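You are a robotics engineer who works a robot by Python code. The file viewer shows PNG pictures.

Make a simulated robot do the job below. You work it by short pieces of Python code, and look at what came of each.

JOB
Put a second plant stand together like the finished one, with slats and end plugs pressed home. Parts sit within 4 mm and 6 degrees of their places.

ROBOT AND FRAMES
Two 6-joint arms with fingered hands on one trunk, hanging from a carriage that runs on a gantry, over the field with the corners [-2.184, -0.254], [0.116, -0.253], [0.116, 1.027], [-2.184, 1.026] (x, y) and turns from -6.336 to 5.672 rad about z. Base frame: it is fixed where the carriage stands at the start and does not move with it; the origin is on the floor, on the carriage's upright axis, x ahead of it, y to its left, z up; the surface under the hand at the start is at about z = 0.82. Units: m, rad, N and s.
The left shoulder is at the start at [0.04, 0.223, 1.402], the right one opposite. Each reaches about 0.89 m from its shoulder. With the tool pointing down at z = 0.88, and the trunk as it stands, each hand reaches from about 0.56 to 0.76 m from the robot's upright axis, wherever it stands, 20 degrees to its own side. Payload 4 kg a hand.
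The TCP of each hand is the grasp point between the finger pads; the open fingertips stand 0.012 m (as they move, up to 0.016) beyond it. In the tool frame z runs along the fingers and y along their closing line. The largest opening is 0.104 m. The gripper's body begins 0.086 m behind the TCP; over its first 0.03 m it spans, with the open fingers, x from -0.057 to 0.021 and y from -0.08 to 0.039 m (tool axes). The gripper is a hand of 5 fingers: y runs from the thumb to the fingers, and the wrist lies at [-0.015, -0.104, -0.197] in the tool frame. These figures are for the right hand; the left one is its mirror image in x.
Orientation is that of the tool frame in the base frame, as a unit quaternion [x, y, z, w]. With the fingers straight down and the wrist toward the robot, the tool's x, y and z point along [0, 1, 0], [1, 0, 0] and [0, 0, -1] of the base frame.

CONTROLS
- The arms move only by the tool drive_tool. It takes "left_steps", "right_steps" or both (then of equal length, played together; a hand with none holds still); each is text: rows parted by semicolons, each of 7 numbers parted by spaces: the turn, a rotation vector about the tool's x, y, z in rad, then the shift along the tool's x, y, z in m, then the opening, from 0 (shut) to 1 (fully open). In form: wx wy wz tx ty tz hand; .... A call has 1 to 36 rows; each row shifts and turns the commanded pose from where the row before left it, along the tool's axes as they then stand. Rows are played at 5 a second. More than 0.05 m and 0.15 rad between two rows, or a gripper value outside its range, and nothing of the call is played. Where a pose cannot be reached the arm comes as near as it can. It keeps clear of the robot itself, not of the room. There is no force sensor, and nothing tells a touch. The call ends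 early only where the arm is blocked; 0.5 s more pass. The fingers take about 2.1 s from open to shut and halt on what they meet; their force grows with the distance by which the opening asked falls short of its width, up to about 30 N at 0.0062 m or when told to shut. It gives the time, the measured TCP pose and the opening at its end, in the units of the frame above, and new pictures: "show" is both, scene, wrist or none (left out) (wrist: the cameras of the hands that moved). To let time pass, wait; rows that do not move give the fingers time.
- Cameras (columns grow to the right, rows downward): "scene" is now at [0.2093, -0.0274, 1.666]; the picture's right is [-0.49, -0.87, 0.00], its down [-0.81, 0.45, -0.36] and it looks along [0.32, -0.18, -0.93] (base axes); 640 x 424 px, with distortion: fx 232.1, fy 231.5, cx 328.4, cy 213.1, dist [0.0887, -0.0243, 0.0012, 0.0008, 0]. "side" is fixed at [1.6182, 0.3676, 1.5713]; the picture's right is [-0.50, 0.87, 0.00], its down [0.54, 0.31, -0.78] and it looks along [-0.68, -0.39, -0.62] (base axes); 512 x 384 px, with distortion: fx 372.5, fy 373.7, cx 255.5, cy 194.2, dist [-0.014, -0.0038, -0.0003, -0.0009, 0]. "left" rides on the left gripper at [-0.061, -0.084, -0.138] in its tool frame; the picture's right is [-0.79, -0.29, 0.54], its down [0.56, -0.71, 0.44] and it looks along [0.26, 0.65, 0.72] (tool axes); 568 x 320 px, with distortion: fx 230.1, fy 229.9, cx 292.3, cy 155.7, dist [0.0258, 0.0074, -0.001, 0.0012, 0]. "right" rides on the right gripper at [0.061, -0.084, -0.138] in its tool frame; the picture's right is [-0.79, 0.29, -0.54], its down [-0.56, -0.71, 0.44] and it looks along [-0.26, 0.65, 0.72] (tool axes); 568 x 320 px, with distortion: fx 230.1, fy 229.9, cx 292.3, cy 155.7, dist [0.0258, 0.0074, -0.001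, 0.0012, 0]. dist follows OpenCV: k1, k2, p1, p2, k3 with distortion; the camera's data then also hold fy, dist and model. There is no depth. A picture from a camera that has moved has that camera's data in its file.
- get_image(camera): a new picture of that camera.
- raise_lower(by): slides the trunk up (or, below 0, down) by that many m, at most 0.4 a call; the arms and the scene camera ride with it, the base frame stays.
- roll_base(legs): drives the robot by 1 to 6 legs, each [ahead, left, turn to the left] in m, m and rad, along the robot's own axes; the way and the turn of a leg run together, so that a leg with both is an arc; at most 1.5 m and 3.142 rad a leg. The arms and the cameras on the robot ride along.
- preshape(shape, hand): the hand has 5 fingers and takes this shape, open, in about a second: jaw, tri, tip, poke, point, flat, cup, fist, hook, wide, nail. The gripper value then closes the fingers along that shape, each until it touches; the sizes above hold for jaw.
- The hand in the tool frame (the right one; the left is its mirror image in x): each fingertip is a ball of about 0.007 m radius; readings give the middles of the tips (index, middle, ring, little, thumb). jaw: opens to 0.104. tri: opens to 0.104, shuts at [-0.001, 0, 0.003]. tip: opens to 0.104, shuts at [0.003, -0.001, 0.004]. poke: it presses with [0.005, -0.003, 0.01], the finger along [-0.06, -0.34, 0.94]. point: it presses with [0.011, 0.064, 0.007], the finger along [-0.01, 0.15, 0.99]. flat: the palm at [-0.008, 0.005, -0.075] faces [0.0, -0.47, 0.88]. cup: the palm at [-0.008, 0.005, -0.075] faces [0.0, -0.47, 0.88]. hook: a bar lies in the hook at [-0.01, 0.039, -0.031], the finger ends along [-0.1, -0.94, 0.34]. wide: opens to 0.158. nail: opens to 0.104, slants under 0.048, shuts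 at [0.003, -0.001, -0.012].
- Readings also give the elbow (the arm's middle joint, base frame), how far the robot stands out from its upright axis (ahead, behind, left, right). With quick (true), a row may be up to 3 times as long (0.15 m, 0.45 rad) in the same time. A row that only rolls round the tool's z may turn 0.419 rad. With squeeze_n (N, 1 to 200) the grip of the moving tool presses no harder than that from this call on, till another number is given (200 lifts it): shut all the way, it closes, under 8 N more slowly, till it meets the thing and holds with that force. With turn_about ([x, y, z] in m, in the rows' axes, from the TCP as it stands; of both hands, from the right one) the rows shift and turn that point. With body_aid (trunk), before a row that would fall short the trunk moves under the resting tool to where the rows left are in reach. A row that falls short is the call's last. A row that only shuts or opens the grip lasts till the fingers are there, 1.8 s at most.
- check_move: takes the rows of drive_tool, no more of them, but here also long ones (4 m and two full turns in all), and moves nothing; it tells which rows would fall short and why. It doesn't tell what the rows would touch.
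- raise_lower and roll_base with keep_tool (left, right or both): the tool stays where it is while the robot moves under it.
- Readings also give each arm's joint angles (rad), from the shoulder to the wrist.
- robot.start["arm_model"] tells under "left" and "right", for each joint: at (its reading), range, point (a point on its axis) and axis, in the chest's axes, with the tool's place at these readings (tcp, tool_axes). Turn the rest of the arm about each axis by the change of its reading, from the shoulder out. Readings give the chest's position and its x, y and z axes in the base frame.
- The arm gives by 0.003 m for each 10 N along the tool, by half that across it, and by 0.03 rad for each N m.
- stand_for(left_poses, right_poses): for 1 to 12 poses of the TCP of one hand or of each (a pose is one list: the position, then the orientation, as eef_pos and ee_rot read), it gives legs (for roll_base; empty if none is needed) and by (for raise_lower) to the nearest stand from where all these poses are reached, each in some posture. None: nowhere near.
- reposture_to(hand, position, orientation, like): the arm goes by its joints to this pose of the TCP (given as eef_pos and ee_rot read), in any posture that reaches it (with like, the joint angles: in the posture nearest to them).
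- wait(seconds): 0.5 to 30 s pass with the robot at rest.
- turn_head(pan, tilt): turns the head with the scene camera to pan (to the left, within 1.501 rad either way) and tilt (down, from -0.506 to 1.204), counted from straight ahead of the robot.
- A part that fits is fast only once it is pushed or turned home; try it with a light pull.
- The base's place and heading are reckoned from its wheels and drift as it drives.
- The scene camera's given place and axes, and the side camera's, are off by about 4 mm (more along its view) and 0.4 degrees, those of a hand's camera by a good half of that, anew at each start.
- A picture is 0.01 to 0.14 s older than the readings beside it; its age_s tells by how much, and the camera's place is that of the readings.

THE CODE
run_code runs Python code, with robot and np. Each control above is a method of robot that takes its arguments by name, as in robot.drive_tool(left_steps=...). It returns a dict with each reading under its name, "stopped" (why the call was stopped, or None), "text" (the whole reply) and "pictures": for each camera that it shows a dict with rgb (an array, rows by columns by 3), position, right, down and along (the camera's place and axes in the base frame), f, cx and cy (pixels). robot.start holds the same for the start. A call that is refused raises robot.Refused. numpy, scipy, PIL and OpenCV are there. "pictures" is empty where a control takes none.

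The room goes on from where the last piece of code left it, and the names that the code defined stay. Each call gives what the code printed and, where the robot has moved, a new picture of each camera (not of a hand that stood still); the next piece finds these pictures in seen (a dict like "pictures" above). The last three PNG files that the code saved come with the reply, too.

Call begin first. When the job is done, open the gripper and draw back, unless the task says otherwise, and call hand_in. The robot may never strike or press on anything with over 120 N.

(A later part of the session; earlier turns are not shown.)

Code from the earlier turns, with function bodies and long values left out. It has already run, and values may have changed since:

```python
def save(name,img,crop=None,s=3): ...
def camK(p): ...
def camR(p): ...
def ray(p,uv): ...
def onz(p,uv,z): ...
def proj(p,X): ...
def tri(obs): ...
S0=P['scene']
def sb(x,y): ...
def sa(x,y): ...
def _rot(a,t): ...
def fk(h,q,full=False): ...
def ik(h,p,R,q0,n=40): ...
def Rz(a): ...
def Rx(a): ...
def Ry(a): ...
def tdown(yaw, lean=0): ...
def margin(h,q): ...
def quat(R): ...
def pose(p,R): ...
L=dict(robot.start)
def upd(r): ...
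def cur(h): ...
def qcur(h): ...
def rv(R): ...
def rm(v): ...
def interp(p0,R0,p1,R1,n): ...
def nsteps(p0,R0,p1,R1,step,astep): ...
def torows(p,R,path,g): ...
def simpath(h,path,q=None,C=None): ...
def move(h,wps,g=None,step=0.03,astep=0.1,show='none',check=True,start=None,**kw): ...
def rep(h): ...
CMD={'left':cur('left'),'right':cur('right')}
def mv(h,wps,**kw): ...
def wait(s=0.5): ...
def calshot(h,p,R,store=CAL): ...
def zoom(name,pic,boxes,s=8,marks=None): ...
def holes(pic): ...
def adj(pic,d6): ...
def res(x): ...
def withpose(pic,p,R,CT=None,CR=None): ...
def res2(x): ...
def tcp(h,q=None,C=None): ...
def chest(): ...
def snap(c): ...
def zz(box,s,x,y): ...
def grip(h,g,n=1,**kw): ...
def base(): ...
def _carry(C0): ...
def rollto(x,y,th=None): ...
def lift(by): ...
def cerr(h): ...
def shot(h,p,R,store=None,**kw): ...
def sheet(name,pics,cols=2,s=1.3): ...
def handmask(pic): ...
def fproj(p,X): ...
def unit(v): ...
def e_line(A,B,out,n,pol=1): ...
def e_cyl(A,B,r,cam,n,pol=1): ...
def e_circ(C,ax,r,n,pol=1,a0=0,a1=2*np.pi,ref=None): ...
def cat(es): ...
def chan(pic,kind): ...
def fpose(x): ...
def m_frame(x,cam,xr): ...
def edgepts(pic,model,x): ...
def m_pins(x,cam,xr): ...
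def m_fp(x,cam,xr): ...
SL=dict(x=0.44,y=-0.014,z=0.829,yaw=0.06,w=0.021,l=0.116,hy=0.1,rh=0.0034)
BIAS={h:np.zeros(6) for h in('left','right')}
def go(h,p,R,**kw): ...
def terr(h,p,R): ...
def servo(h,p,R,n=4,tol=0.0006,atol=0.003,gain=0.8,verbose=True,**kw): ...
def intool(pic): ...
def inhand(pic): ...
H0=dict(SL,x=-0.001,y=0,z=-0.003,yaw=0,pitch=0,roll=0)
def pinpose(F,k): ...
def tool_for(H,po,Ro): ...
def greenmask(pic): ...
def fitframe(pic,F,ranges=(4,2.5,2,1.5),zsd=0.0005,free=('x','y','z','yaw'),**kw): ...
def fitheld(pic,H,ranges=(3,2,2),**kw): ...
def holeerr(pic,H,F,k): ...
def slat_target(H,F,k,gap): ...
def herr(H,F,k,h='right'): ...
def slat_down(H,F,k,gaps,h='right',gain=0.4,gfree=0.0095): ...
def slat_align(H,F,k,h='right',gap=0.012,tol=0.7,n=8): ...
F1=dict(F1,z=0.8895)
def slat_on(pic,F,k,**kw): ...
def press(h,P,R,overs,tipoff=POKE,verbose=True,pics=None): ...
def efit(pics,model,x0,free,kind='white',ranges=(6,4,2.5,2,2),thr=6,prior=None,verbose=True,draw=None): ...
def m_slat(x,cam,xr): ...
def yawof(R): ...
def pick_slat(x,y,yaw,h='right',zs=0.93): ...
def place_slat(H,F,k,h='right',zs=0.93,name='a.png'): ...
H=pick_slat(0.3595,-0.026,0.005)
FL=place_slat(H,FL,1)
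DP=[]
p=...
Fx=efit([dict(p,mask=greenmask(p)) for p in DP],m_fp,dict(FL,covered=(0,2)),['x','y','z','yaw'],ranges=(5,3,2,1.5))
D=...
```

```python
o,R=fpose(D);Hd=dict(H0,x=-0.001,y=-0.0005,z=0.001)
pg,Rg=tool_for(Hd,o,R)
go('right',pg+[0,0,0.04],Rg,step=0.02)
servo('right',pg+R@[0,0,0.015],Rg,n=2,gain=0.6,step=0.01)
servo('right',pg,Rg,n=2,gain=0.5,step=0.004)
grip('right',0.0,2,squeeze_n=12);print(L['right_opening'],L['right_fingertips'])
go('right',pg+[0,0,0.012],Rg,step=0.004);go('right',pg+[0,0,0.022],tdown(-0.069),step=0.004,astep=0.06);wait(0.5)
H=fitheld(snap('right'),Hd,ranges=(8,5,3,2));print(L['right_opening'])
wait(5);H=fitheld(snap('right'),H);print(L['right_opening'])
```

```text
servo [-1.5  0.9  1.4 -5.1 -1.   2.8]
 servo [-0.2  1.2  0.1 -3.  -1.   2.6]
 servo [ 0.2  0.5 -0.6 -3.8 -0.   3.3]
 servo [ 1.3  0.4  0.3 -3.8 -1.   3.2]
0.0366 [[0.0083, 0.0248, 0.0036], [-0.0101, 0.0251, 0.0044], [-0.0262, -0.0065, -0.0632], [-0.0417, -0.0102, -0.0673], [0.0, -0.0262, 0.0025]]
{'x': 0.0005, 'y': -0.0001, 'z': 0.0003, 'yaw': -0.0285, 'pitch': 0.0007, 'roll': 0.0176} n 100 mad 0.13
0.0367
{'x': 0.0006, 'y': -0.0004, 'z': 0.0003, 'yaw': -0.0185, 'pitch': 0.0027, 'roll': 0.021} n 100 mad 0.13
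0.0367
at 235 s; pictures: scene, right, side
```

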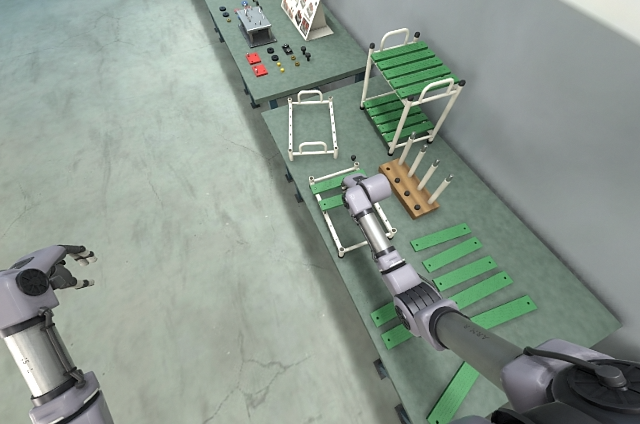

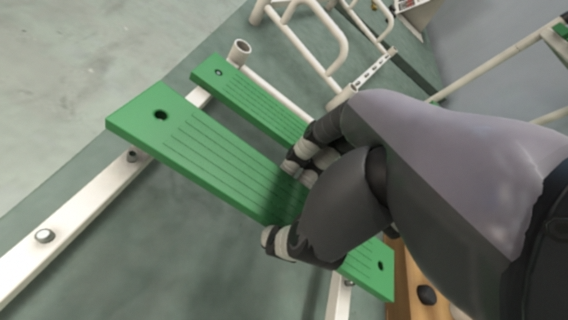

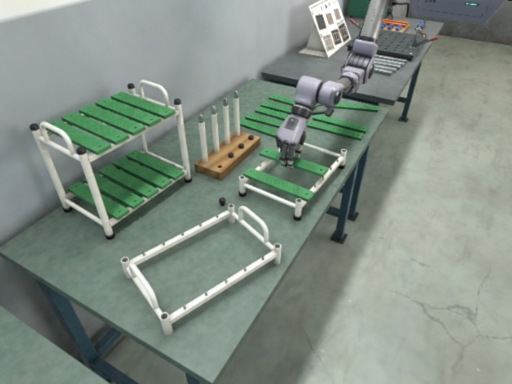

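```python
def heldcheck(h,H,**kw):
    assert L[h+'_opening']>0.03,'slat lost'
    pic=snap(h);H2=fitheld(pic,H,**kw);assert H2['_n']>60 and H2['_mad']<0.4,'bad held fit'
    return pic,H2
def slat_align(H,F,k,h='right',gap=0.0135,tol=0.7,n=8):
    for i in range(n):
        pt,Rt=slat_target(H,F,k,gap)
        if i: go(h,pt+[0,0,0.005],Rt,step=0.005)
        go(h,pt,Rt,step=0.003);wait(0.5)
        pic,H=heldcheck(h,H,verbose=False)
        e=terr(h,pt,Rt);he=herr(H,F,k,h);print(' align',he.round(1).tolist(),(e*1000).round(1),'Hz %.4f'%H['z'])
        if np.abs(he[:,:2]).max()<tol and np.abs(he[:,2]-gap*1000).max()<1.3: return H
        BIAS[h]-=0.6*e
    raise AssertionError('not aligned')
def place_slat(H,F,k,h='right',zs=0.92,name='a.png',gaps=(0.010,0.008,0.006,0.004,0.002,0.0,-0.002)):
    pt,Rt=slat_target(H,F,k,0.026)
    go(h,[pt[0],pt[1],max(zs,pt[2])],Rt,step=0.02);go(h,pt,Rt,step=0.01);wait(0.5)
    pic,H=heldcheck(h,H,ranges=(5,3,2));F1=fitframe(pic,F,ranges=(7,4,2.5,2,1.5));F1['z']=F['z']
    print('frame moved',np.round([1000*(F1[c]-F[c]) for c in('x','y','yaw')],1))
    assert F1['_mad']<0.4 and F1['_n']>28 and abs(F1['yaw']-F['yaw'])<0.02,'bad frame fit'
    H=slat_align(H,F1,k,h)
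    slat_down(H,F1,k,gaps,h)
    pic,H2=heldcheck(h,H);he=holeerr(pic,H2,F1,k);print('held holes',he.round(1).tolist())
    zoom(name,pic,[(90,70,230,190),(320,220,420,320)],4)
    globals()['LASTF']=F1;globals()['LASTH']=H2
    assert he[:,2].max()<6,'not on pins'
    grip(h,0.44,2);pt,Rt=slat_target(H,F1,k,0.0)
    go(h,pt+[0,0,0.016],Rt,step=0.004);go(h,pt+[0,0,0.03],Rt,step=0.01);wait(0.5)
    pic=snap(h);slat_on(pic,F1,k)
    F1['covered']=tuple(F.get('covered',()))+(k,)
    return F1
FL=dict(FL,x=Fx['x'],y=Fx['y'],yaw=Fx['yaw'],z=0.889)
FL=place_slat(H,FL,1,zs=0.91)
```

```text
{'x': 0.0007, 'y': 0.0002, 'z': 0.0002, 'yaw': -0.0433, 'pitch': 0.0152, 'roll': 0.0016} n 87 mad 0.14
{'x': 0.6772, 'y': -0.0171, 'z': 0.8879, 'yaw': -0.0685} n 54 mad 0.11
frame moved [-0.2  0.5  0.9]
 align [[-2.8, -0.3, 14.9], [2.5, -0.2, 12.0]] [-0.   0.6 -0.3  6.3  2.6 -1.8] Hz 0.0005
 align [[-0.5, -1.3, 13.3], [-1.0, -1.3, 14.0]] [-0.8 -1.3 -0.  -2.7 -2.4 -0. ] Hz 0.0006
 align [[-0.4, -0.1, 13.8], [-1.1, -0.1, 14.6]] [-0.7 -0.1  0.7 -2.5  2.7 -2.9] Hz 0.0006
 align [[1.0, -0.3, 13.8], [-0.5, -0.3, 13.4]] [ 0.2 -0.5  0.2  4.1 -0.1 -3.5] Hz 0.0005
 align [[-0.6, 0.5, 12.9], [-0.0, 0.5, 11.9]] [-0.3  0.7 -1.2  2.5  3.7  1.3] Hz 0.0006
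 align [[0.2, -0.9, 13.9], [0.4, -0.9, 13.1]] [ 0.4 -1.1 -0.  -2.9 -5.8  2.7] Hz 0.0006
 align [[-0.3, 0.0, 12.3], [0.1, 0.0, 12.4]] [-0.1  0.1 -1.2 -1.4 -2.7  2. ] Hz 0.0006
gap 0.0100 [[-0.3, -0.4, 8.9], [0.2, -0.4, 9.5]] [-0.1 -0.4 -0.8 -3.1 -3.9  2.2]
gap 0.0080 [[-0.9, 0.1, 7.2], [-0.6, 0.1, 7.1]] [-0.7  0.2 -0.8  1.1  6.1  1.8]
gap 0.0060 [[0.4, 0.3, 6.7], [0.5, 0.3, 6.3]] [0.5 0.3 0.5 2.2 1.  0.6]
gap 0.0040 [[1.6, -0.4, 6.4], [1.8, -0.4, 6.7]] [ 1.6 -0.5  2.5 -1.8 -6.   0.8]
gap 0.0020 [[1.0, -0.2, 5.6], [1.2, -0.2, 6.1]] [ 1.  -0.3  3.9 -2.9 -7.   1.3]
contact
{'x': -0.0006, 'y': -0.0003, 'z': 0.0006, 'yaw': -0.0291, 'pitch': 0.02, 'roll': -0.0011} n 101 mad 0.15
held holes [[0.6, -0.4, 3.8], [-0.5, -0.3, 7.8]]
Traceback (most recent call last):
  File "code35", line 34, in <module>
    FL=place_slat(H,FL,1,zs=0.91)
  File "code35", line 27, in place_slat
    assert he[:,2].max()<6,'not on pins'
           ^^^^^^^^^^^^^^^
AssertionError: not on pins
at 256 s; pictures: scene, right, side, a.png
```

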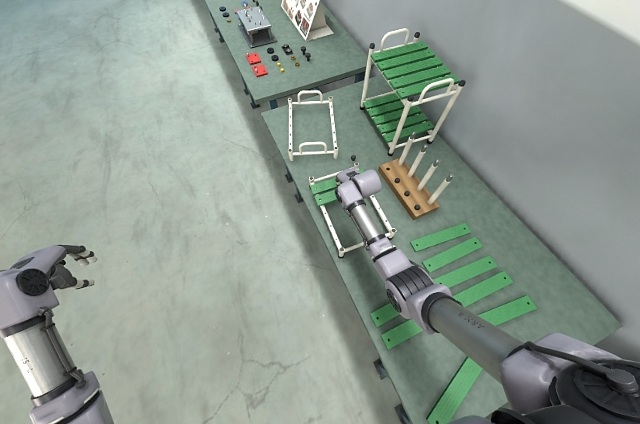

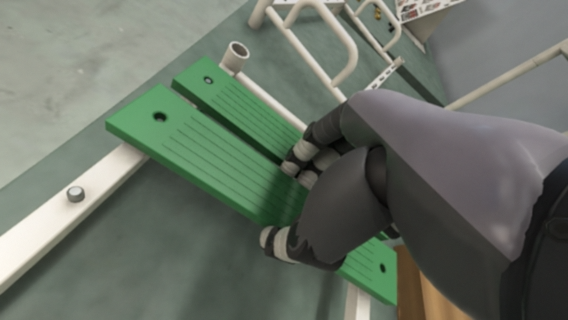

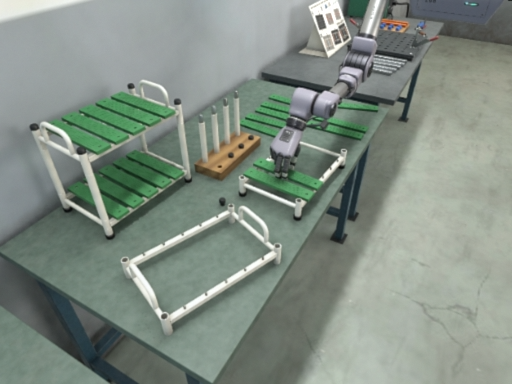

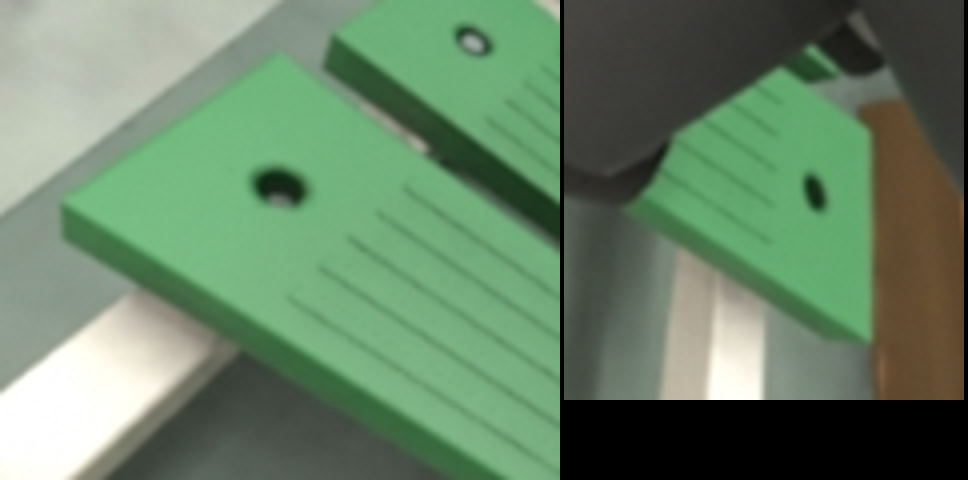

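```python
def release_slat(H,F1,k,gap,h='right'):
    pt,Rt=slat_target(H,F1,k,gap);go(h,pt,Rt,step=0.003)
    grip(h,0.43,2)
    go(h,pt+[0,0,0.016],Rt,step=0.004);go(h,pt+[0,0,0.028],Rt,step=0.01);wait(0.5)
    pic=snap(h);pp,Rp=pinpose(F1,k)
    s=efit([pic],m_slat,dict(SL,x=pp[0],y=pp[1],z=pp[2]+0.013,yaw=F1['yaw'],pitch=0,roll=0),['x','y','z','yaw','roll','pitch'],kind='green',ranges=(7,4,2.5,2,1.5),prior={'pitch':0.03})
    o,R=fpose(s);e=np.array([Rp.T@(o+R@[0,sg*.1,-0.0095]-(pp+Rp@[0,sg*.1,0])) for sg in(1,-1)])*1000
    print('rests',e.round(1).tolist());return pic,e
pic,e=release_slat(H,LASTF,1,0.005)
zoom('a.png',pic,[(90,90,230,210),(310,220,410,320)],5)
```

```text
{'x': 0.7329, 'y': -0.0216, 'z': 0.8796, 'yaw': -0.0754, 'roll': -0.0059, 'pitch': 0.0031} n 101 mad 0.16
rests [[0.6, -0.7, -1.0], [-0.8, -0.7, 0.2]]
at 261 s; pictures: scene, right, side, a.png
```

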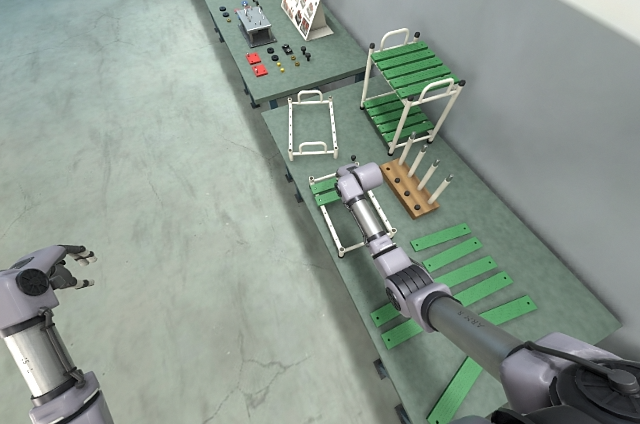

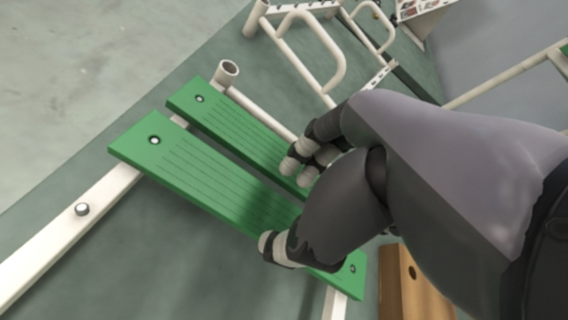

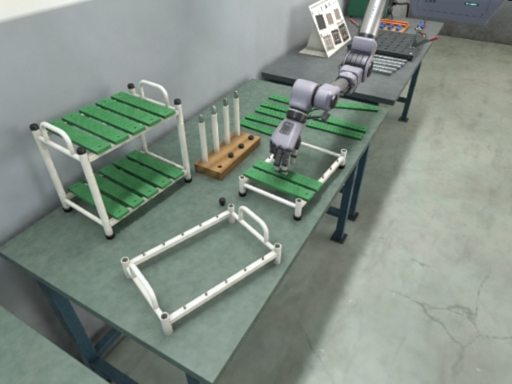

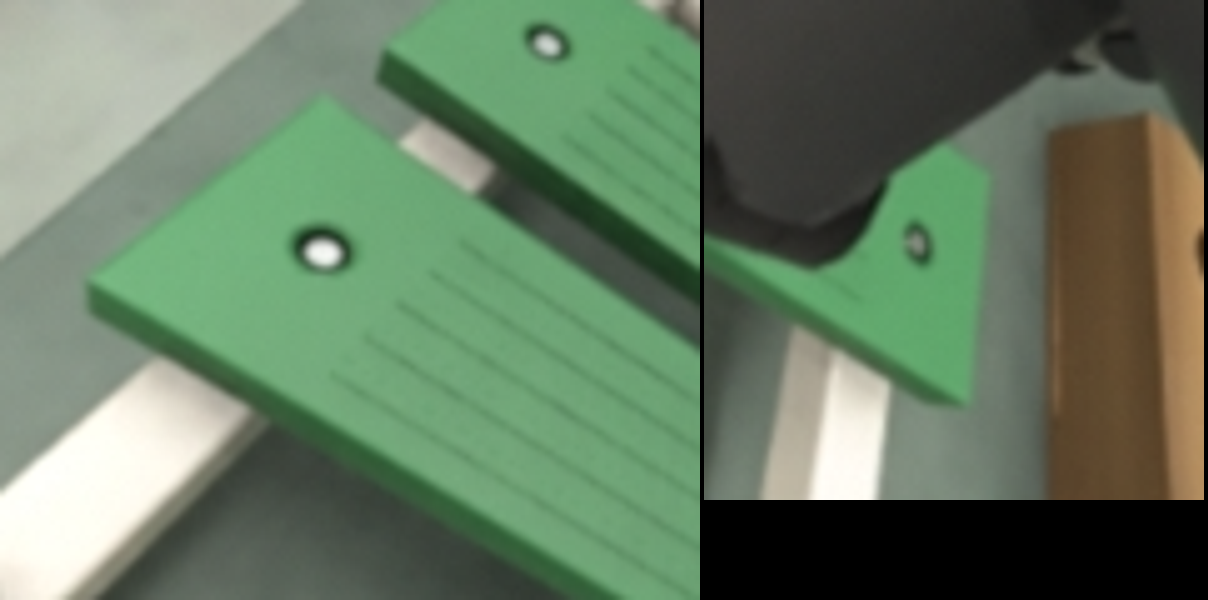

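```python
FL=dict(LASTF,covered=(1,2))
def find_slat(x,y,yaw,h='right',zs=0.93,op=0.55):
    p=tcp(h)[0]
    if p[2]<zs-0.005: go(h,[p[0],p[1],zs],tcp(h)[1],step=0.02)
    go(h,[x,y,max(zs,p[2])],tdown(yaw),step=0.035)
    grip(h,op,1)
    go(h,[x,y,0.89],tdown(yaw),step=0.02);wait(0.5);pic=snap(h)
    s=efit([pic],m_slat,dict(SL,x=x,y=y,yaw=yaw),['x','y','yaw'],kind='green',ranges=(12,8,5,3,2),verbose=False)
    go(h,[s['x'],s['y'],0.86],tdown(s['yaw']),step=0.02);wait(0.5);pic=snap(h)
    s=efit([pic],m_slat,s,['x','y','z','yaw'],kind='green',ranges=(4,3,2),prior={'z':0.001})
    assert s['_mad']<0.45 and s['_n']>60,'bad slat fit'
    return s
def take_slat(s,h='right',sq=10,zc=0.8285,up=0.012):
    Rg=tdown(s['yaw']);pg=np.array([s['x'],s['y'],0.842])
    servo(h,pg,Rg,n=3,gain=0.6,tol=0.001,atol=0.006,verbose=False,step=0.01)
    pg[2]=zc;pg[:2]-=0.0015*Rg[:2,1];go(h,pg,Rg,step=0.003);wait(0.5);e=terr(h,pg,Rg);print('at slat',(e*1000).round(1),tcp(h)[0][2].round(4))
    assert tcp(h)[0][2]<0.8365,'blocked high'
    fitheld(snap(h),dict(H0,z=-0.003),ranges=(8,4,2,2))
    grip(h,0.0,3,squeeze_n=sq);print(L[h+'_opening'],L[h+'_fingertips'][0],L[h+'_fingertips'][1],L[h+'_fingertips'][4])
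    H=fitheld(snap(h),dict(H0,z=-0.003),ranges=(8,4,2,2))
    pg[2]=0.8325+up;go(h,pg,Rg,step=0.003);wait(0.5)
    pic,H=heldcheck(h,H,ranges=(6,4,2,2));print(L[h+'_opening'])
    return H,pg,Rg
go('right',[0.73,-0.02,0.94],tdown(-0.06))
rollto(-0.08,0.27)
s3=find_slat(0.291,-0.02,0.0)
H,pg,Rg=take_slat(s3)
for i in range(2):
    go('right',pg+[0.0,0.015,0.0],Rg,step=0.015);go('right',pg,Rg,step=0.015);wait(3);pic,H=heldcheck('right',H);print(L['right_opening'])
```

```text
base [-0.0794  0.2697  0.008 ] [-0.0785, 0.2711, 0.012]
{'x': 0.2901, 'y': -0.0187, 'z': 0.8287, 'yaw': 0.0171} n 102 mad 0.13
at slat [ 2.2 -0.8  2.7 -2.9 -4.2  3.8] 0.8312
{'x': -0.0006, 'y': 0.0013, 'z': -0.0031, 'yaw': -0.006, 'pitch': 0.0113, 'roll': -0.0001} n 101 mad 0.10
0.0402 [0.0077, 0.0264, 0.0039] [-0.0097, 0.0232, 0.0033] [-0.0002, -0.0312, 0.0027]
{'x': -0.0032, 'y': 0.0011, 'z': -0.0035, 'yaw': -0.0079, 'pitch': 0.0118, 'roll': -0.0032} n 102 mad 0.09
{'x': -0.0034, 'y': 0.0007, 'z': -0.0036, 'yaw': -0.003, 'pitch': 0.0203, 'roll': -0.0058} n 98 mad 0.12
0.0342
{'x': -0.0034, 'y': 0.0006, 'z': -0.0038, 'yaw': 0.0046, 'pitch': 0.0137, 'roll': -0.0118} n 94 mad 0.09
0.0328
{'x': -0.0034, 'y': 0.0008, 'z': -0.0039, 'yaw': 0.0028, 'pitch': 0.0109, 'roll': -0.0146} n 94 mad 0.08
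0.0328
at 285 s; pictures: scene, right, left, side
```

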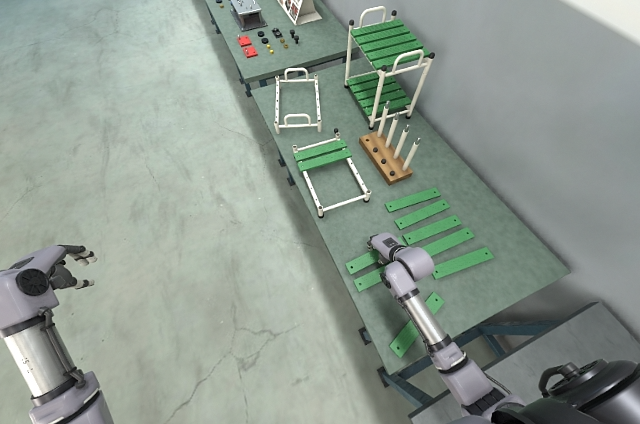

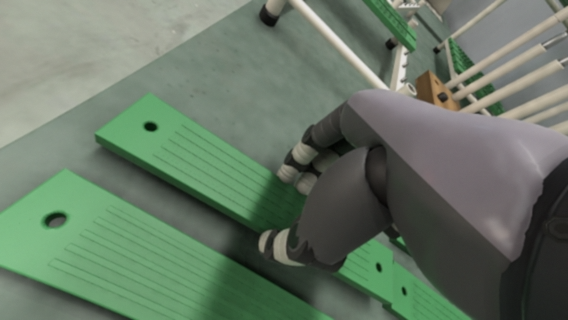

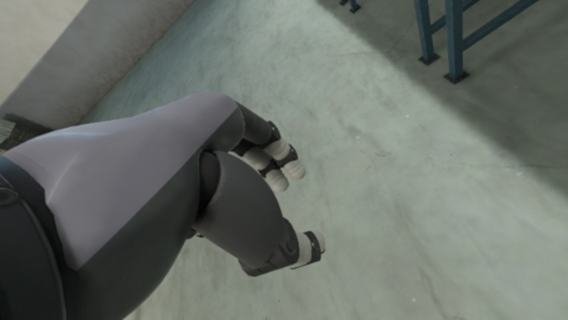

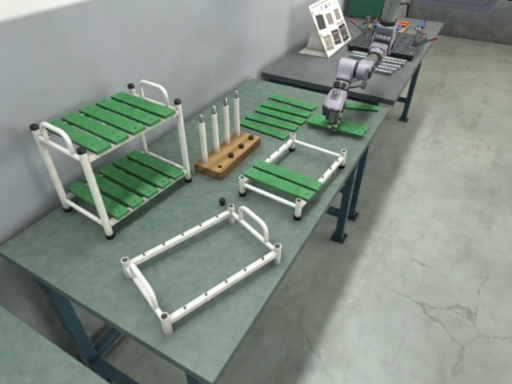

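```python
def regrip_on(H,s,h='right',depth=-0.0005,sq=12):
    # s: pose of the platform slat's top face
    o=np.array([s['x'],s['y'],s['z']+0.010]);R=Rz(s['yaw'])
    pt,Rt=tool_for(H,o,R);p=tcp(h)[0]
    go(h,[p[0],p[1],pt[2]+0.010],tcp(h)[1],step=0.006)
    servo(h,pt+[0,0,0.008],Rt,n=2,gain=0.6,tol=0.001,atol=0.006,verbose=False,step=0.015)
    go(h,pt-[0,0,0.0005],Rt,step=0.003);wait(0.5);print('set down',(terr(h,pt,Rt)*1000).round(1))
    grip(h,0.5,2)
    s2=efit([snap(h)],m_slat,dict(SL,x=o[0],y=o[1],z=o[2],yaw=s['yaw']),['x','y','z','yaw'],kind='green',ranges=(4,3,2),prior={'z':0.001})
    o,R=fpose(s2);Hd=dict(H0,x=-0.001,y=-0.0005,z=depth);pg,Rg=tool_for(Hd,o,R)
    servo(h,pg,Rg,n=2,gain=0.5,tol=0.001,atol=0.006,verbose=False,step=0.003)
    grip(h,0.0,3,squeeze_n=sq)
    go(h,pg+[0,0,0.012],Rg,step=0.004);wait(1.0)
    pic,H=heldcheck(h,Hd,ranges=(6,4,2,2));print('opening',L[h+'_opening'])
    return H,pg,Rg
pic=snap('right');pic['mask']=np.zeros((320,568),np.uint8)
s4=efit([pic],m_slat,dict(SL,x=0.221,y=-0.018,yaw=0.01,z=s3['z']),['x','y','yaw'],kind='green',ranges=(14,8,5,3,2),draw='a.png')
```

```text
{'x': 0.2218, 'y': -0.019, 'yaw': -0.0106} n 63 mad 0.15
at 285 s; pictures: a.png
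```

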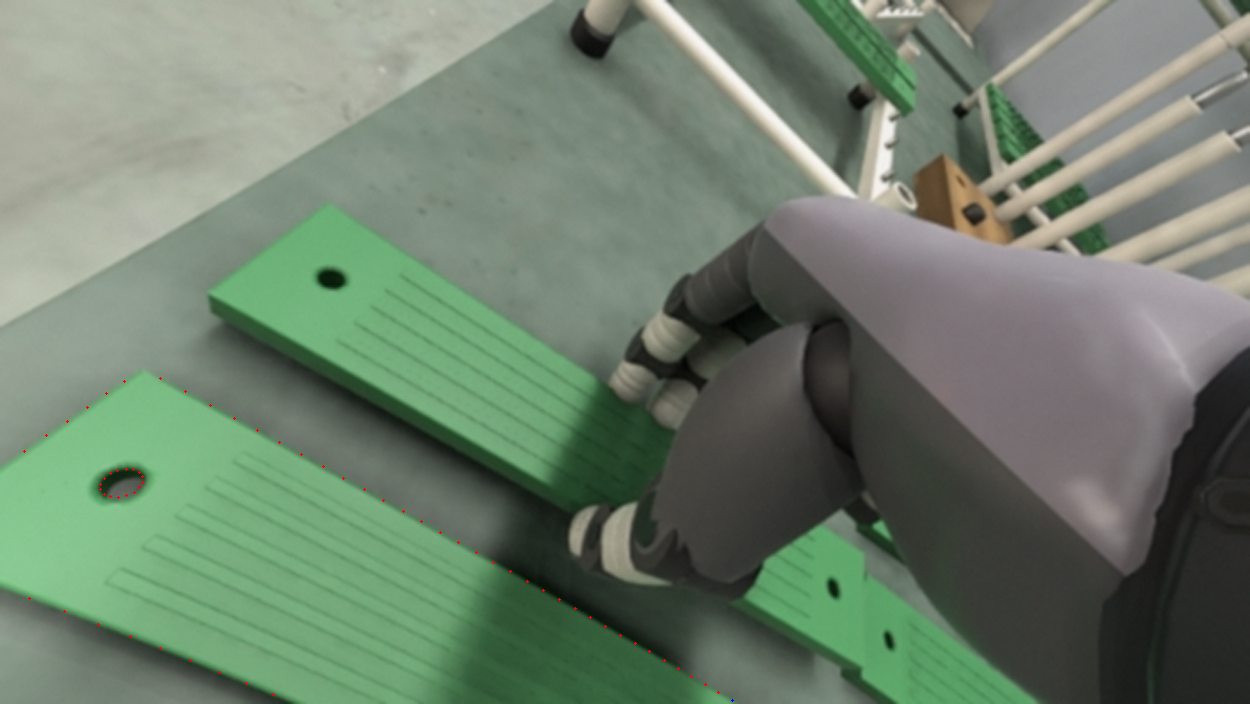

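```python
H,pg,Rg=regrip_on(H,s4)
for i in range(2):
    go('right',pg+[0.0,0.015,0.012],Rg,step=0.015);go('right',pg+[0,0,0.012],Rg,step=0.015);wait(3);pic,H=heldcheck('right',H);print(L['right_opening'],L['right_fingertips'])
```

```text
set down [ 0.3  0.5  0.3 -2.4 -1.4 -2.1]
{'x': 0.2215, 'y': -0.0184, 'z': 0.8384, 'yaw': -0.0065} n 103 mad 0.12
{'x': -0.0002, 'y': -0.001, 'z': -0.0008, 'yaw': -0.0059, 'pitch': 0.0014, 'roll': -0.0102} n 94 mad 0.09
opening 0.0369
{'x': -0.0001, 'y': -0.0011, 'z': -0.001, 'yaw': -0.0074, 'pitch': 0.0085, 'roll': 0.0162} n 93 mad 0.08
0.0363 [[0.0078, 0.0254, 0.0038], [-0.01, 0.0252, 0.0041], [-0.0262, -0.0044, -0.0647], [-0.0434, -0.0064, -0.0719], [0.0002, -0.0264, 0.0027]]
{'x': -0.0002, 'y': -0.0007, 'z': -0.0009, 'yaw': -0.0302, 'pitch': 0.0096, 'roll': 0.0183} n 92 mad 0.08
0.0364 [[0.0078, 0.0254, 0.0038], [-0.0107, 0.0244, 0.005], [-0.0262, -0.0044, -0.0647], [-0.0434, -0.0064, -0.0719], [0.0011, -0.0265, 0.003]]
at 307 s; pictures: scene, right, side
```

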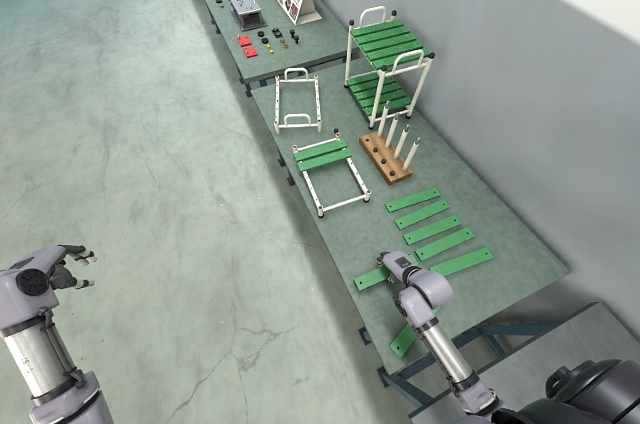

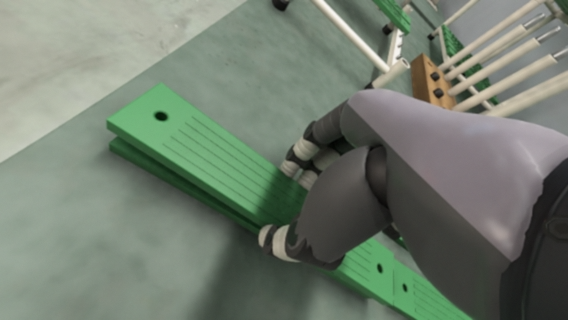

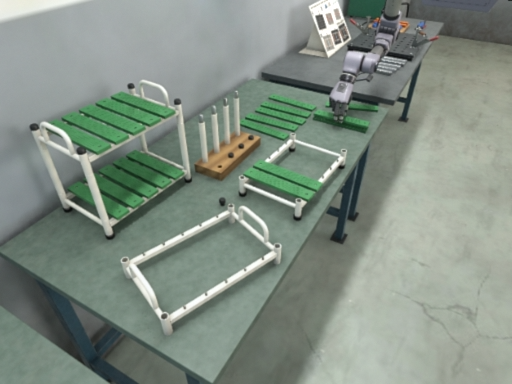

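```python
def place_slat(H,F,k,h='right',zs=0.915,name='a.png',gaps=(0.010,0.008,0.006,0.004,0.002,0.0)):
    pt,Rt=slat_target(H,F,k,0.026)
    go(h,[pt[0],pt[1],max(zs,pt[2])],Rt,step=0.02);go(h,pt,Rt,step=0.01);wait(0.5)
    pic,H=heldcheck(h,H,ranges=(6,4,2));F1=fitframe(pic,F,ranges=(7,4,2.5,2,1.5));F1['z']=0.5*(F['z']+F1['z'])
    print('frame moved',np.round([1000*(F1[c]-F[c]) for c in('x','y','yaw')],1))
    globals()['LASTF']=F1
    assert F1['_mad']<0.4 and F1['_n']>24 and abs(F1['yaw']-F['yaw'])<0.02,'bad frame fit'
    H=slat_align(H,F1,k,h,tol=0.8)
    he=slat_down(H,F1,k,gaps,h)
    pic,H2=heldcheck(h,H,ranges=(5,3,2));he=holeerr(pic,H2,F1,k);print('held holes',he.round(1).tolist())
    globals()['LASTH']=H2
    if not(he[:,2].max()<8.5 and np.abs(he[:,:2]).max()<1.6):
        zoom(name,pic,[(90,70,230,190),(320,220,420,320)],4);raise AssertionError('not on pins')
    pic,e=release_slat(H,F1,k,max(0.0,(tcp(h)[0][2]-slat_target(H,F1,k,0)[0][2])-0.0008),h)
    zoom(name,pic,[(90,90,230,210),(310,220,410,320)],4)
    F1['covered']=tuple(F.get('covered',()))+(k,)
    return F1
go('right',[0.30,-0.02,0.86],tdown(-0.03),step=0.02)
rollto(0.06,0.27)
p=tcp('right')[0];print(p)
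go('right',[p[0],p[1],0.915],tdown(-0.06),step=0.015);pic,H=heldcheck('right',H,ranges=(6,4,2))
FL=place_slat(H,FL,0)
```

```text
base [0.0593 0.2705 0.0056] [0.0595, 0.2703, 0.011]
[ 0.4392 -0.0193  0.8606]
{'x': -0.0005, 'y': -0.0011, 'z': -0.0012, 'yaw': -0.0104, 'pitch': 0.0031, 'roll': 0.0174} n 99 mad 0.12
{'x': -0.0004, 'y': -0.0009, 'z': -0.0014, 'yaw': -0.0134, 'pitch': 0.0093, 'roll': 0.0131} n 86 mad 0.14
{'x': 0.6758, 'y': -0.0171, 'z': 0.8884, 'yaw': -0.0693} n 58 mad 0.14
frame moved [-1.4 -0.1 -0.8]
 align [[-1.0, 2.0, 16.1], [-0.5, 2.0, 15.3]] [-0.6  2.3  1.9 -2.1 -1.8 -0.4] Hz -0.0011
 align [[1.6, 0.1, 12.5], [-0.1, 0.2, 16.0]] [ 0.6  0.1  0.6 -6.5 -4.5  2.4] Hz -0.0010
 align [[-0.5, 1.5, 13.2], [-0.5, 1.5, 12.5]] [-0.4  1.5 -0.6  5.3  6.1  1.1] Hz -0.0011
 align [[-2.7, -0.9, 13.1], [1.6, -0.8, 11.3]] [-0.8 -0.6 -1.1 -2.1 -4.6 -0.5] Hz -0.0013
 align [[-0.3, -0.4, 12.0], [-0.6, -0.4, 15.7]] [-0.1 -0.2  0.4  0.1  4.2  3.2] Hz -0.0014
 align [[-0.0, 0.6, 11.5], [-1.8, 0.7, 13.2]] [-1.1  0.7 -1.2 -2.2 -1.6 -1.1] Hz -0.0014
 align [[-0.0, -0.0, 13.5], [-0.3, -0.0, 13.8]] [-0.2 -0.   0.3 -0.3  4.8 -0.7] Hz -0.0015
gap 0.0100 [[-0.1, -0.1, 11.3], [-0.4, -0.1, 11.7]] [-0.2 -0.   1.5 -1.4  4.5 -1.4]
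gap 0.0080 [[0.5, 0.8, 8.6], [0.4, 0.8, 8.0]] [ 0.5  0.7  0.3  2.5 -2.5 -0.9]
gap 0.0060 [[0.5, 0.6, 7.0], [0.3, 0.6, 6.5]] [ 0.4  0.6  0.8  2.5 -2.5 -0.9]
gap 0.0040 [[1.3, 0.4, 6.0], [0.8, 0.4, 5.5]] [ 1.   0.3  1.8  1.7 -6.5 -2.5]
gap 0.0020 [[2.3, -0.1, 5.7], [2.1, -0.1, 5.8]] [  2.1  -0.3   3.8  -1.5 -11.5  -0.8]
contact
{'x': -0.0017, 'y': -0.0008, 'z': -0.0011, 'yaw': -0.0182, 'pitch': -0.0072, 'roll': 0.0031} n 100 mad 0.15
held holes [[1.3, 0.2, 7.3], [0.3, 0.2, 5.0]]
{'x': 0.6769, 'y': -0.0176, 'z': 0.8812, 'yaw': -0.0766, 'roll': -0.0097, 'pitch': -0.0083} n 101 mad 0.14
rests [[1.9, -0.5, 0.5], [0.4, -0.4, 2.4]]
at 339 s; pictures: scene, right, left, side, a.png
```

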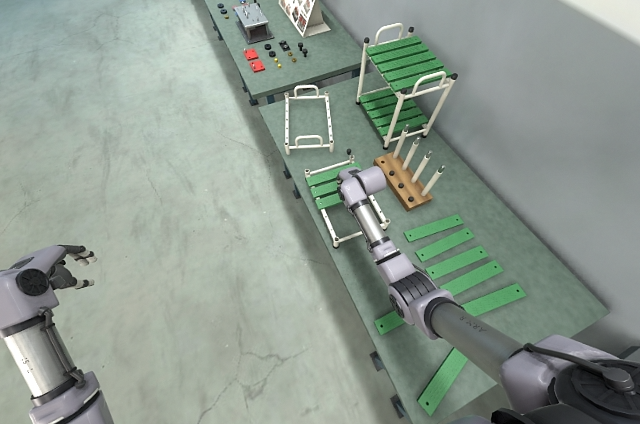

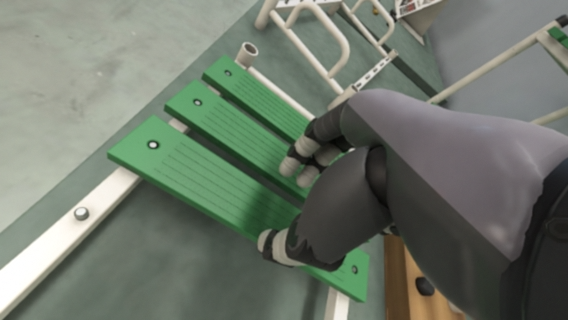

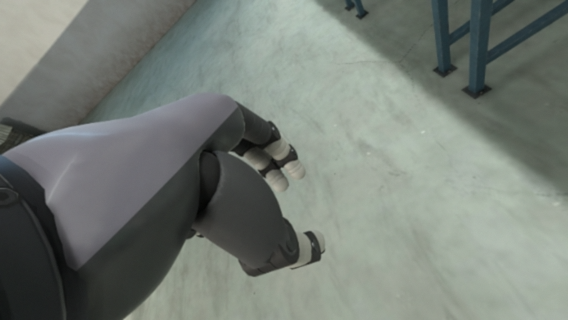

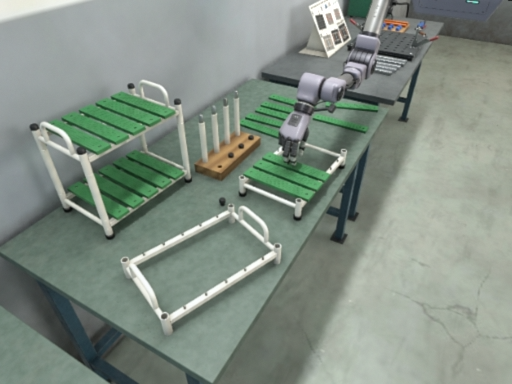

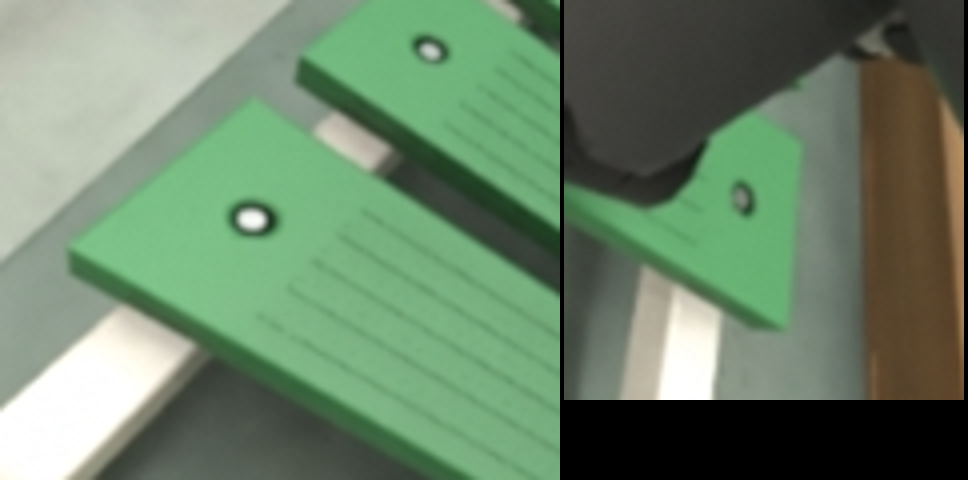

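```python
HS=np.array([onz(S0,h[:2],0.835) for h in holes(S0) if np.isfinite(h[0])]);HS=HS[HS[:,0]<0.5];print(HS[np.lexsort((HS[:,1],HS[:,0]))][:,:2].round(3).tolist())
go('right',[0.60,-0.02,0.94],tdown(0));go('right',[0.46,-0.02,0.94],tdown(0.2))
rollto(-0.33,0.27)
```

```text
[[0.019, 0.068], [0.081, -0.123], [0.225, -0.379], [0.227, -0.12]]
base [-0.3191  0.2668  0.013 ] [-0.3208, 0.2655, 0.01]
at 344 s; pictures: scene, right, left, side
```

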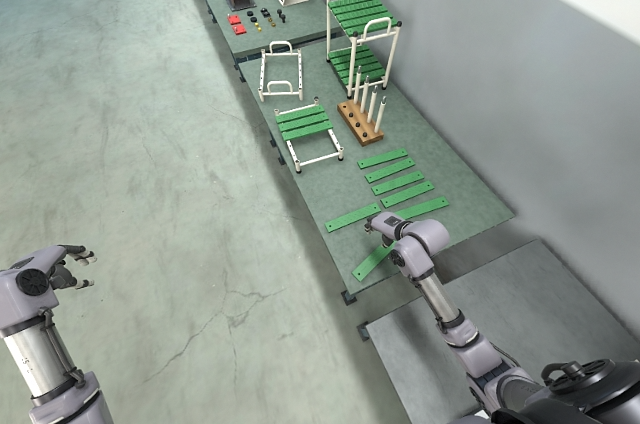

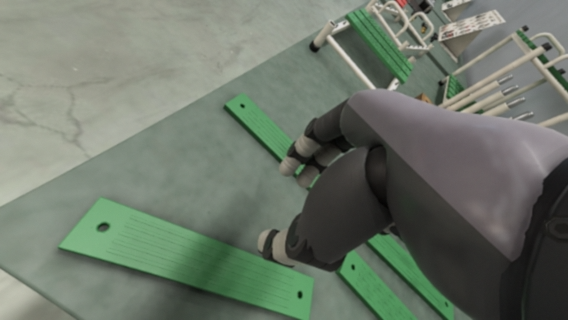

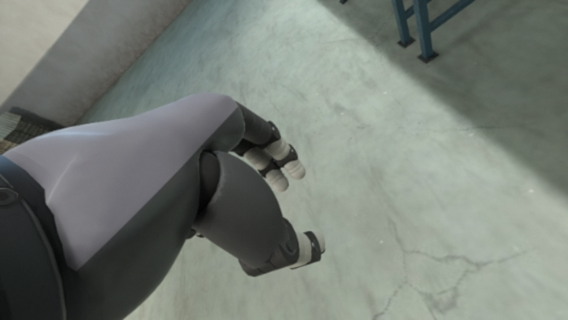

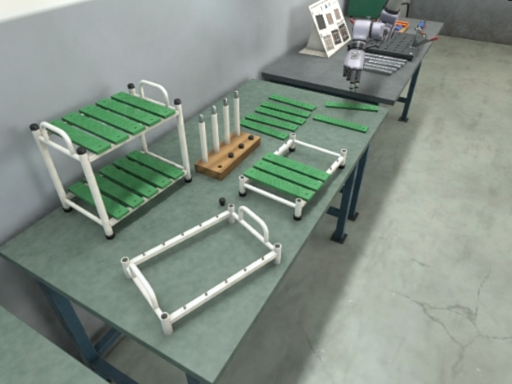

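```python
s4=find_slat(0.2218,-0.019,-0.01)
s5=find_slat(0.048,-0.026,0.315,zs=0.89)
H,pg,Rg=take_slat(s5)
H,pg,Rg=regrip_on(H,s4)
op=L['right_opening']
grip('right',(op-0.0035)/0.104,2,squeeze_n=200);print(L['right_opening'])
for i in range(3):
    go('right',pg+[0.0,0.015,0.012],Rg,step=0.015);go('right',pg+[0,0,0.012],Rg,step=0.015);wait(1);pic,H=heldcheck('right',H);print(L['right_opening'])
```

```text
{'x': 0.2234, 'y': -0.019, 'z': 0.8286, 'yaw': -0.011} n 100 mad 0.14
{'x': 0.0473, 'y': -0.0276, 'z': 0.8293, 'yaw': 0.315} n 100 mad 0.08
at slat [ 2.3  0.3  2.9 -2.1  3.9 -0.1] 0.8314
{'x': -0.0012, 'y': 0.0004, 'z': -0.0031, 'yaw': -0.0021, 'pitch': 0.0029, 'roll': -0.0038} n 100 mad 0.10
0.0456 [0.0075, 0.0323, 0.0048] [-0.0096, 0.023, 0.0042] [0.0001, -0.0348, 0.0033]
{'x': -0.0048, 'y': 0.0005, 'z': -0.0035, 'yaw': -0.0036, 'pitch': 0.0111, 'roll': -0.0048} n 102 mad 0.10
{'x': -0.0049, 'y': 0.0003, 'z': -0.0041, 'yaw': -0.0094, 'pitch': 0.0261, 'roll': 0.0375} n 103 mad 0.12
0.033
set down [ 0.7 -1.  -0.1 -0.8  4.1 -3.6]
{'x': 0.2227, 'y': -0.021, 'z': 0.8389, 'yaw': -0.013} n 101 mad 0.16
{'x': -0.0005, 'y': 0.0006, 'z': 0.0004, 'yaw': -0.0009, 'pitch': 0.0007, 'roll': -0.0184} n 95 mad 0.08
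opening 0.0358
0.0347
{'x': -0.0003, 'y': 0.0007, 'z': 0.0004, 'yaw': -0.0065, 'pitch': 0.0053, 'roll': -0.0141} n 94 mad 0.07
0.0347
{'x': -0.0003, 'y': 0.0007, 'z': 0.0004, 'yaw': -0.0073, 'pitch': 0.0063, 'roll': -0.0143} n 94 mad 0.08
0.0347
{'x': -0.0004, 'y': 0.0005, 'z': 0.0004, 'yaw': -0.0062, 'pitch': 0.0088, 'roll': -0.012} n 95 mad 0.09
0.0347
at 384 s; pictures: scene, right, side
```

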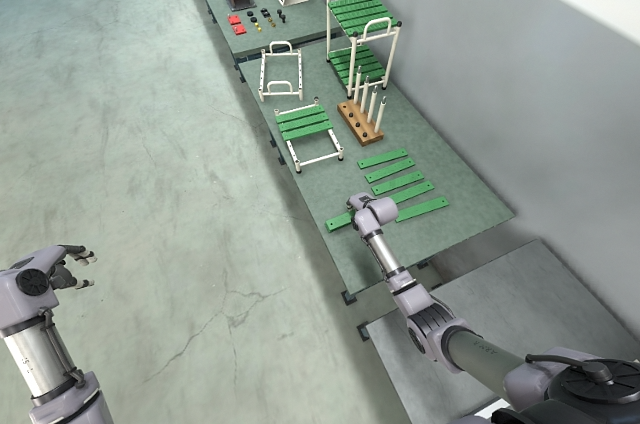

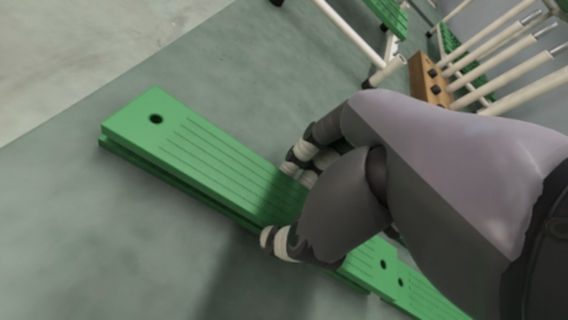

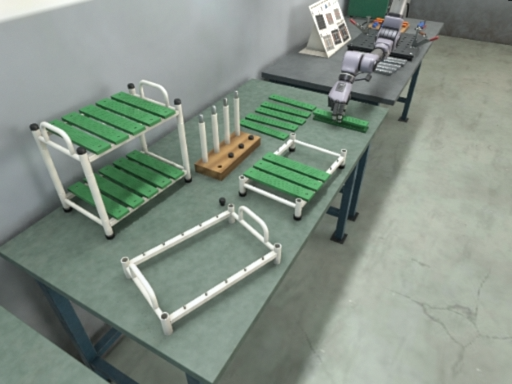

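```python
def hold(h='right',d=0.0035):
    op=L[h+'_opening'];grip(h,(op-d)/0.104,2,squeeze_n=200);print('hold',op,L[h+'_opening'])
def slat_down(H,F,k,gaps,h='right',gain=0.4,gfree=0.0095):
    for gap in gaps:
        pt,Rt=slat_target(H,F,k,gap);go(h,pt,Rt,step=0.004);wait(0.5)
        e=terr(h,pt,Rt);he=herr(H,F,k,h);print('gap %.4f'%gap,he.round(1).tolist())
        if gap>gfree: BIAS[h]-=gain*e
        elif gap<0.005 and e[2]>0.0017: print('contact');break
    return he
go('right',[0.10,-0.02,0.862],tdown(-0.03),step=0.02)
rollto(0.01,0.27)
p=tcp('right')[0];print(p)
go('right',[p[0],p[1],0.915],tdown(-0.06),step=0.015);pic,H=heldcheck('right',H,ranges=(6,4,2))
FL=place_slat(H,FL,-1)
```

```text
base [-0.0035  0.2677  0.0053] [-0.0038, 0.2723, 0.004]
[ 0.4136 -0.0236  0.8625]
{'x': -0.0003, 'y': 0.0006, 'z': 0.0003, 'yaw': -0.0076, 'pitch': 0.0058, 'roll': -0.0143} n 95 mad 0.12
{'x': -0.0, 'y': 0.0006, 'z': -0.0001, 'yaw': 0.0019, 'pitch': 0.0124, 'roll': -0.0069} n 86 mad 0.16
{'x': 0.6767, 'y': -0.0192, 'z': 0.8892, 'yaw': -0.0691} n 48 mad 0.16
frame moved [ 0.9 -2.   0.2]
 align [[0.5, -0.6, 13.4], [-2.0, -0.6, 12.2]] [-1.  -0.8 -0.9  4.5  1.  -0.5] Hz 0.0001
 align [[1.2, 1.5, 13.9], [-0.8, 1.5, 15.0]] [ 0.4  1.2  1.  -4.5 -3.5 -3.4] Hz 0.0000
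 align [[-1.5, -0.2, 14.3], [1.0, -0.2, 13.5]] [ 0.1  0.6  0.1 -1.8  1.8 -2.6] Hz 0.0003
 align [[0.5, -0.3, 14.0], [0.4, -0.3, 11.8]] [ 0.  -0.6 -0.6  3.9 -2.3  4.5] Hz 0.0003
 align [[-0.4, 0.7, 12.8], [-0.5, 0.7, 15.7]] [-0.1  1.   0.7  2.  -0.9  1.2] Hz 0.0004
 align [[0.6, 0.5, 13.0], [-0.3, 0.6, 13.7]] [ 0.2  0.3  0.  -5.7  4.5 -1.4] Hz 0.0002
gap 0.0100 [[0.6, 0.5, 9.4], [-0.2, 0.5, 10.0]]
gap 0.0080 [[-0.4, 0.4, 7.9], [0.1, 0.4, 8.0]]
gap 0.0060 [[-0.7, 0.7, 6.5], [-0.1, 0.7, 6.5]]
gap 0.0040 [[-0.3, 0.7, 6.7], [0.3, 0.7, 6.7]]
contact
{'x': -0.0005, 'y': 0.0013, 'z': 0.0001, 'yaw': -0.0283, 'pitch': 0.006, 'roll': -0.0453} n 100 mad 0.16
held holes [[1.2, 0.9, 2.9], [-1.7, 1.1, 10.4]]
Traceback (most recent call last):
  File "code43", line 15, in <module>
    FL=place_slat(H,FL,-1)
  File "code40", line 14, in place_slat
    zoom(name,pic,[(90,70,230,190),(320,220,420,320)],4);raise AssertionError('not on pins')
                                                         ^^^^^^^^^^^^^^^^^^^^^^^^^^^^^^^^^^^
AssertionError: not on pins
at 411 s; pictures: scene, right, left, side, a.png
```

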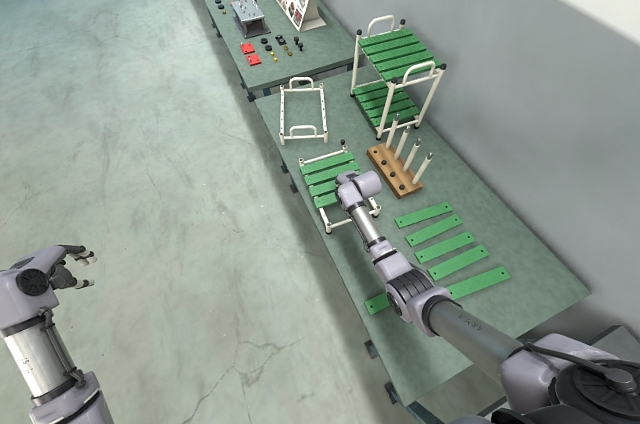

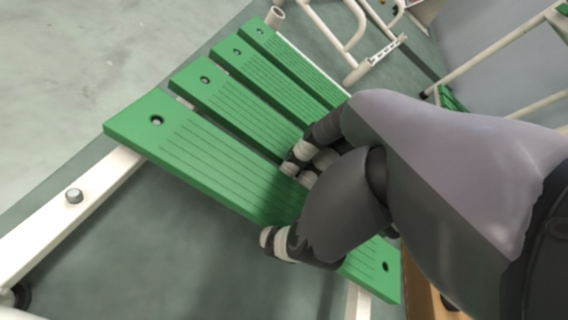

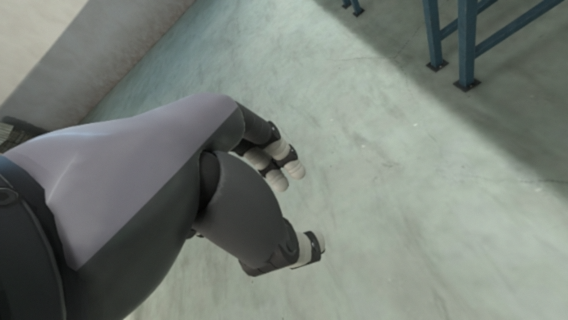

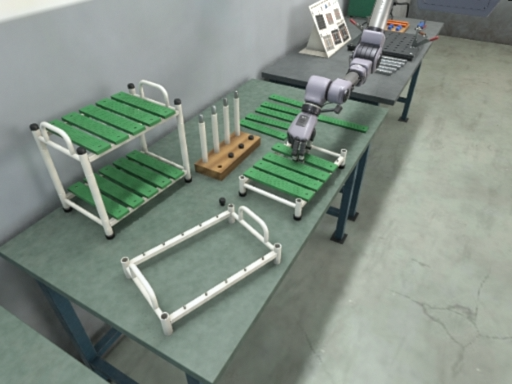

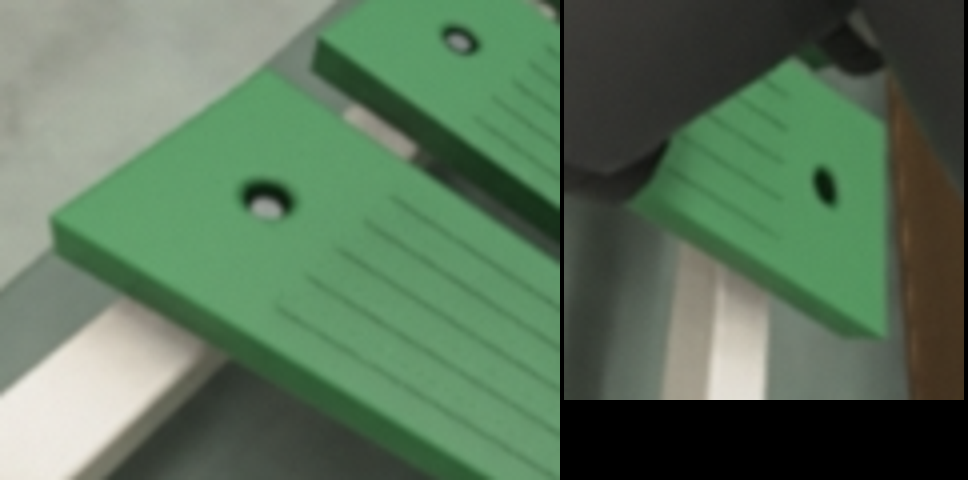

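```python
def nudge(h,dp,dyaw=0,about=None,droll=None,**kw):
    p,R=CMD[h];W=Rz(dyaw) if droll is None else rm(droll)@Rz(dyaw)
    if about is not None: p=about+W@(p-about)
    return mv(h,(p+np.array(dp),W@R),**kw)
def seat_fix(H,F,k,h='right',n=6):
    pp,Rp=pinpose(F,k)
    for i in range(n):
        pic,H=heldcheck(h,H,ranges=(5,3,2),verbose=False);he=holeerr(pic,H,F,k);print(' fix',he.round(1).tolist())
        if he[:,2].max()<8.0: return H,he
        j=he[:,2].argmax();e=he[j]/1000;sg=(1,-1)[j]
        nudge(h,Rp@[0,-0.8*e[1],0],sg*e[0]/0.2*1.0,about=pp+Rp@[0,-sg*0.1,0]);wait(0.5)
    return H,he
H,he=seat_fix(LASTH,LASTF,-1)
zoom('a.png',snap('right'),[(90,70,230,190),(320,220,420,320)],4)
```

```text
fix [[1.1, 0.9, 2.9], [-1.7, 1.0, 10.4]]
 fix [[1.0, 0.9, 2.6], [-1.5, 1.1, 10.2]]
 fix [[1.2, 0.2, 2.9], [-1.4, 0.3, 10.4]]
 fix [[-0.1, -0.1, 3.4], [-2.0, 0.0, 10.5]]
 fix [[0.8, 0.2, 3.5], [-1.2, 0.3, 11.1]]
 fix [[-0.4, 1.0, 2.6], [-2.0, 1.1, 9.2]]
at 418 s; pictures: scene, side, a.png
```

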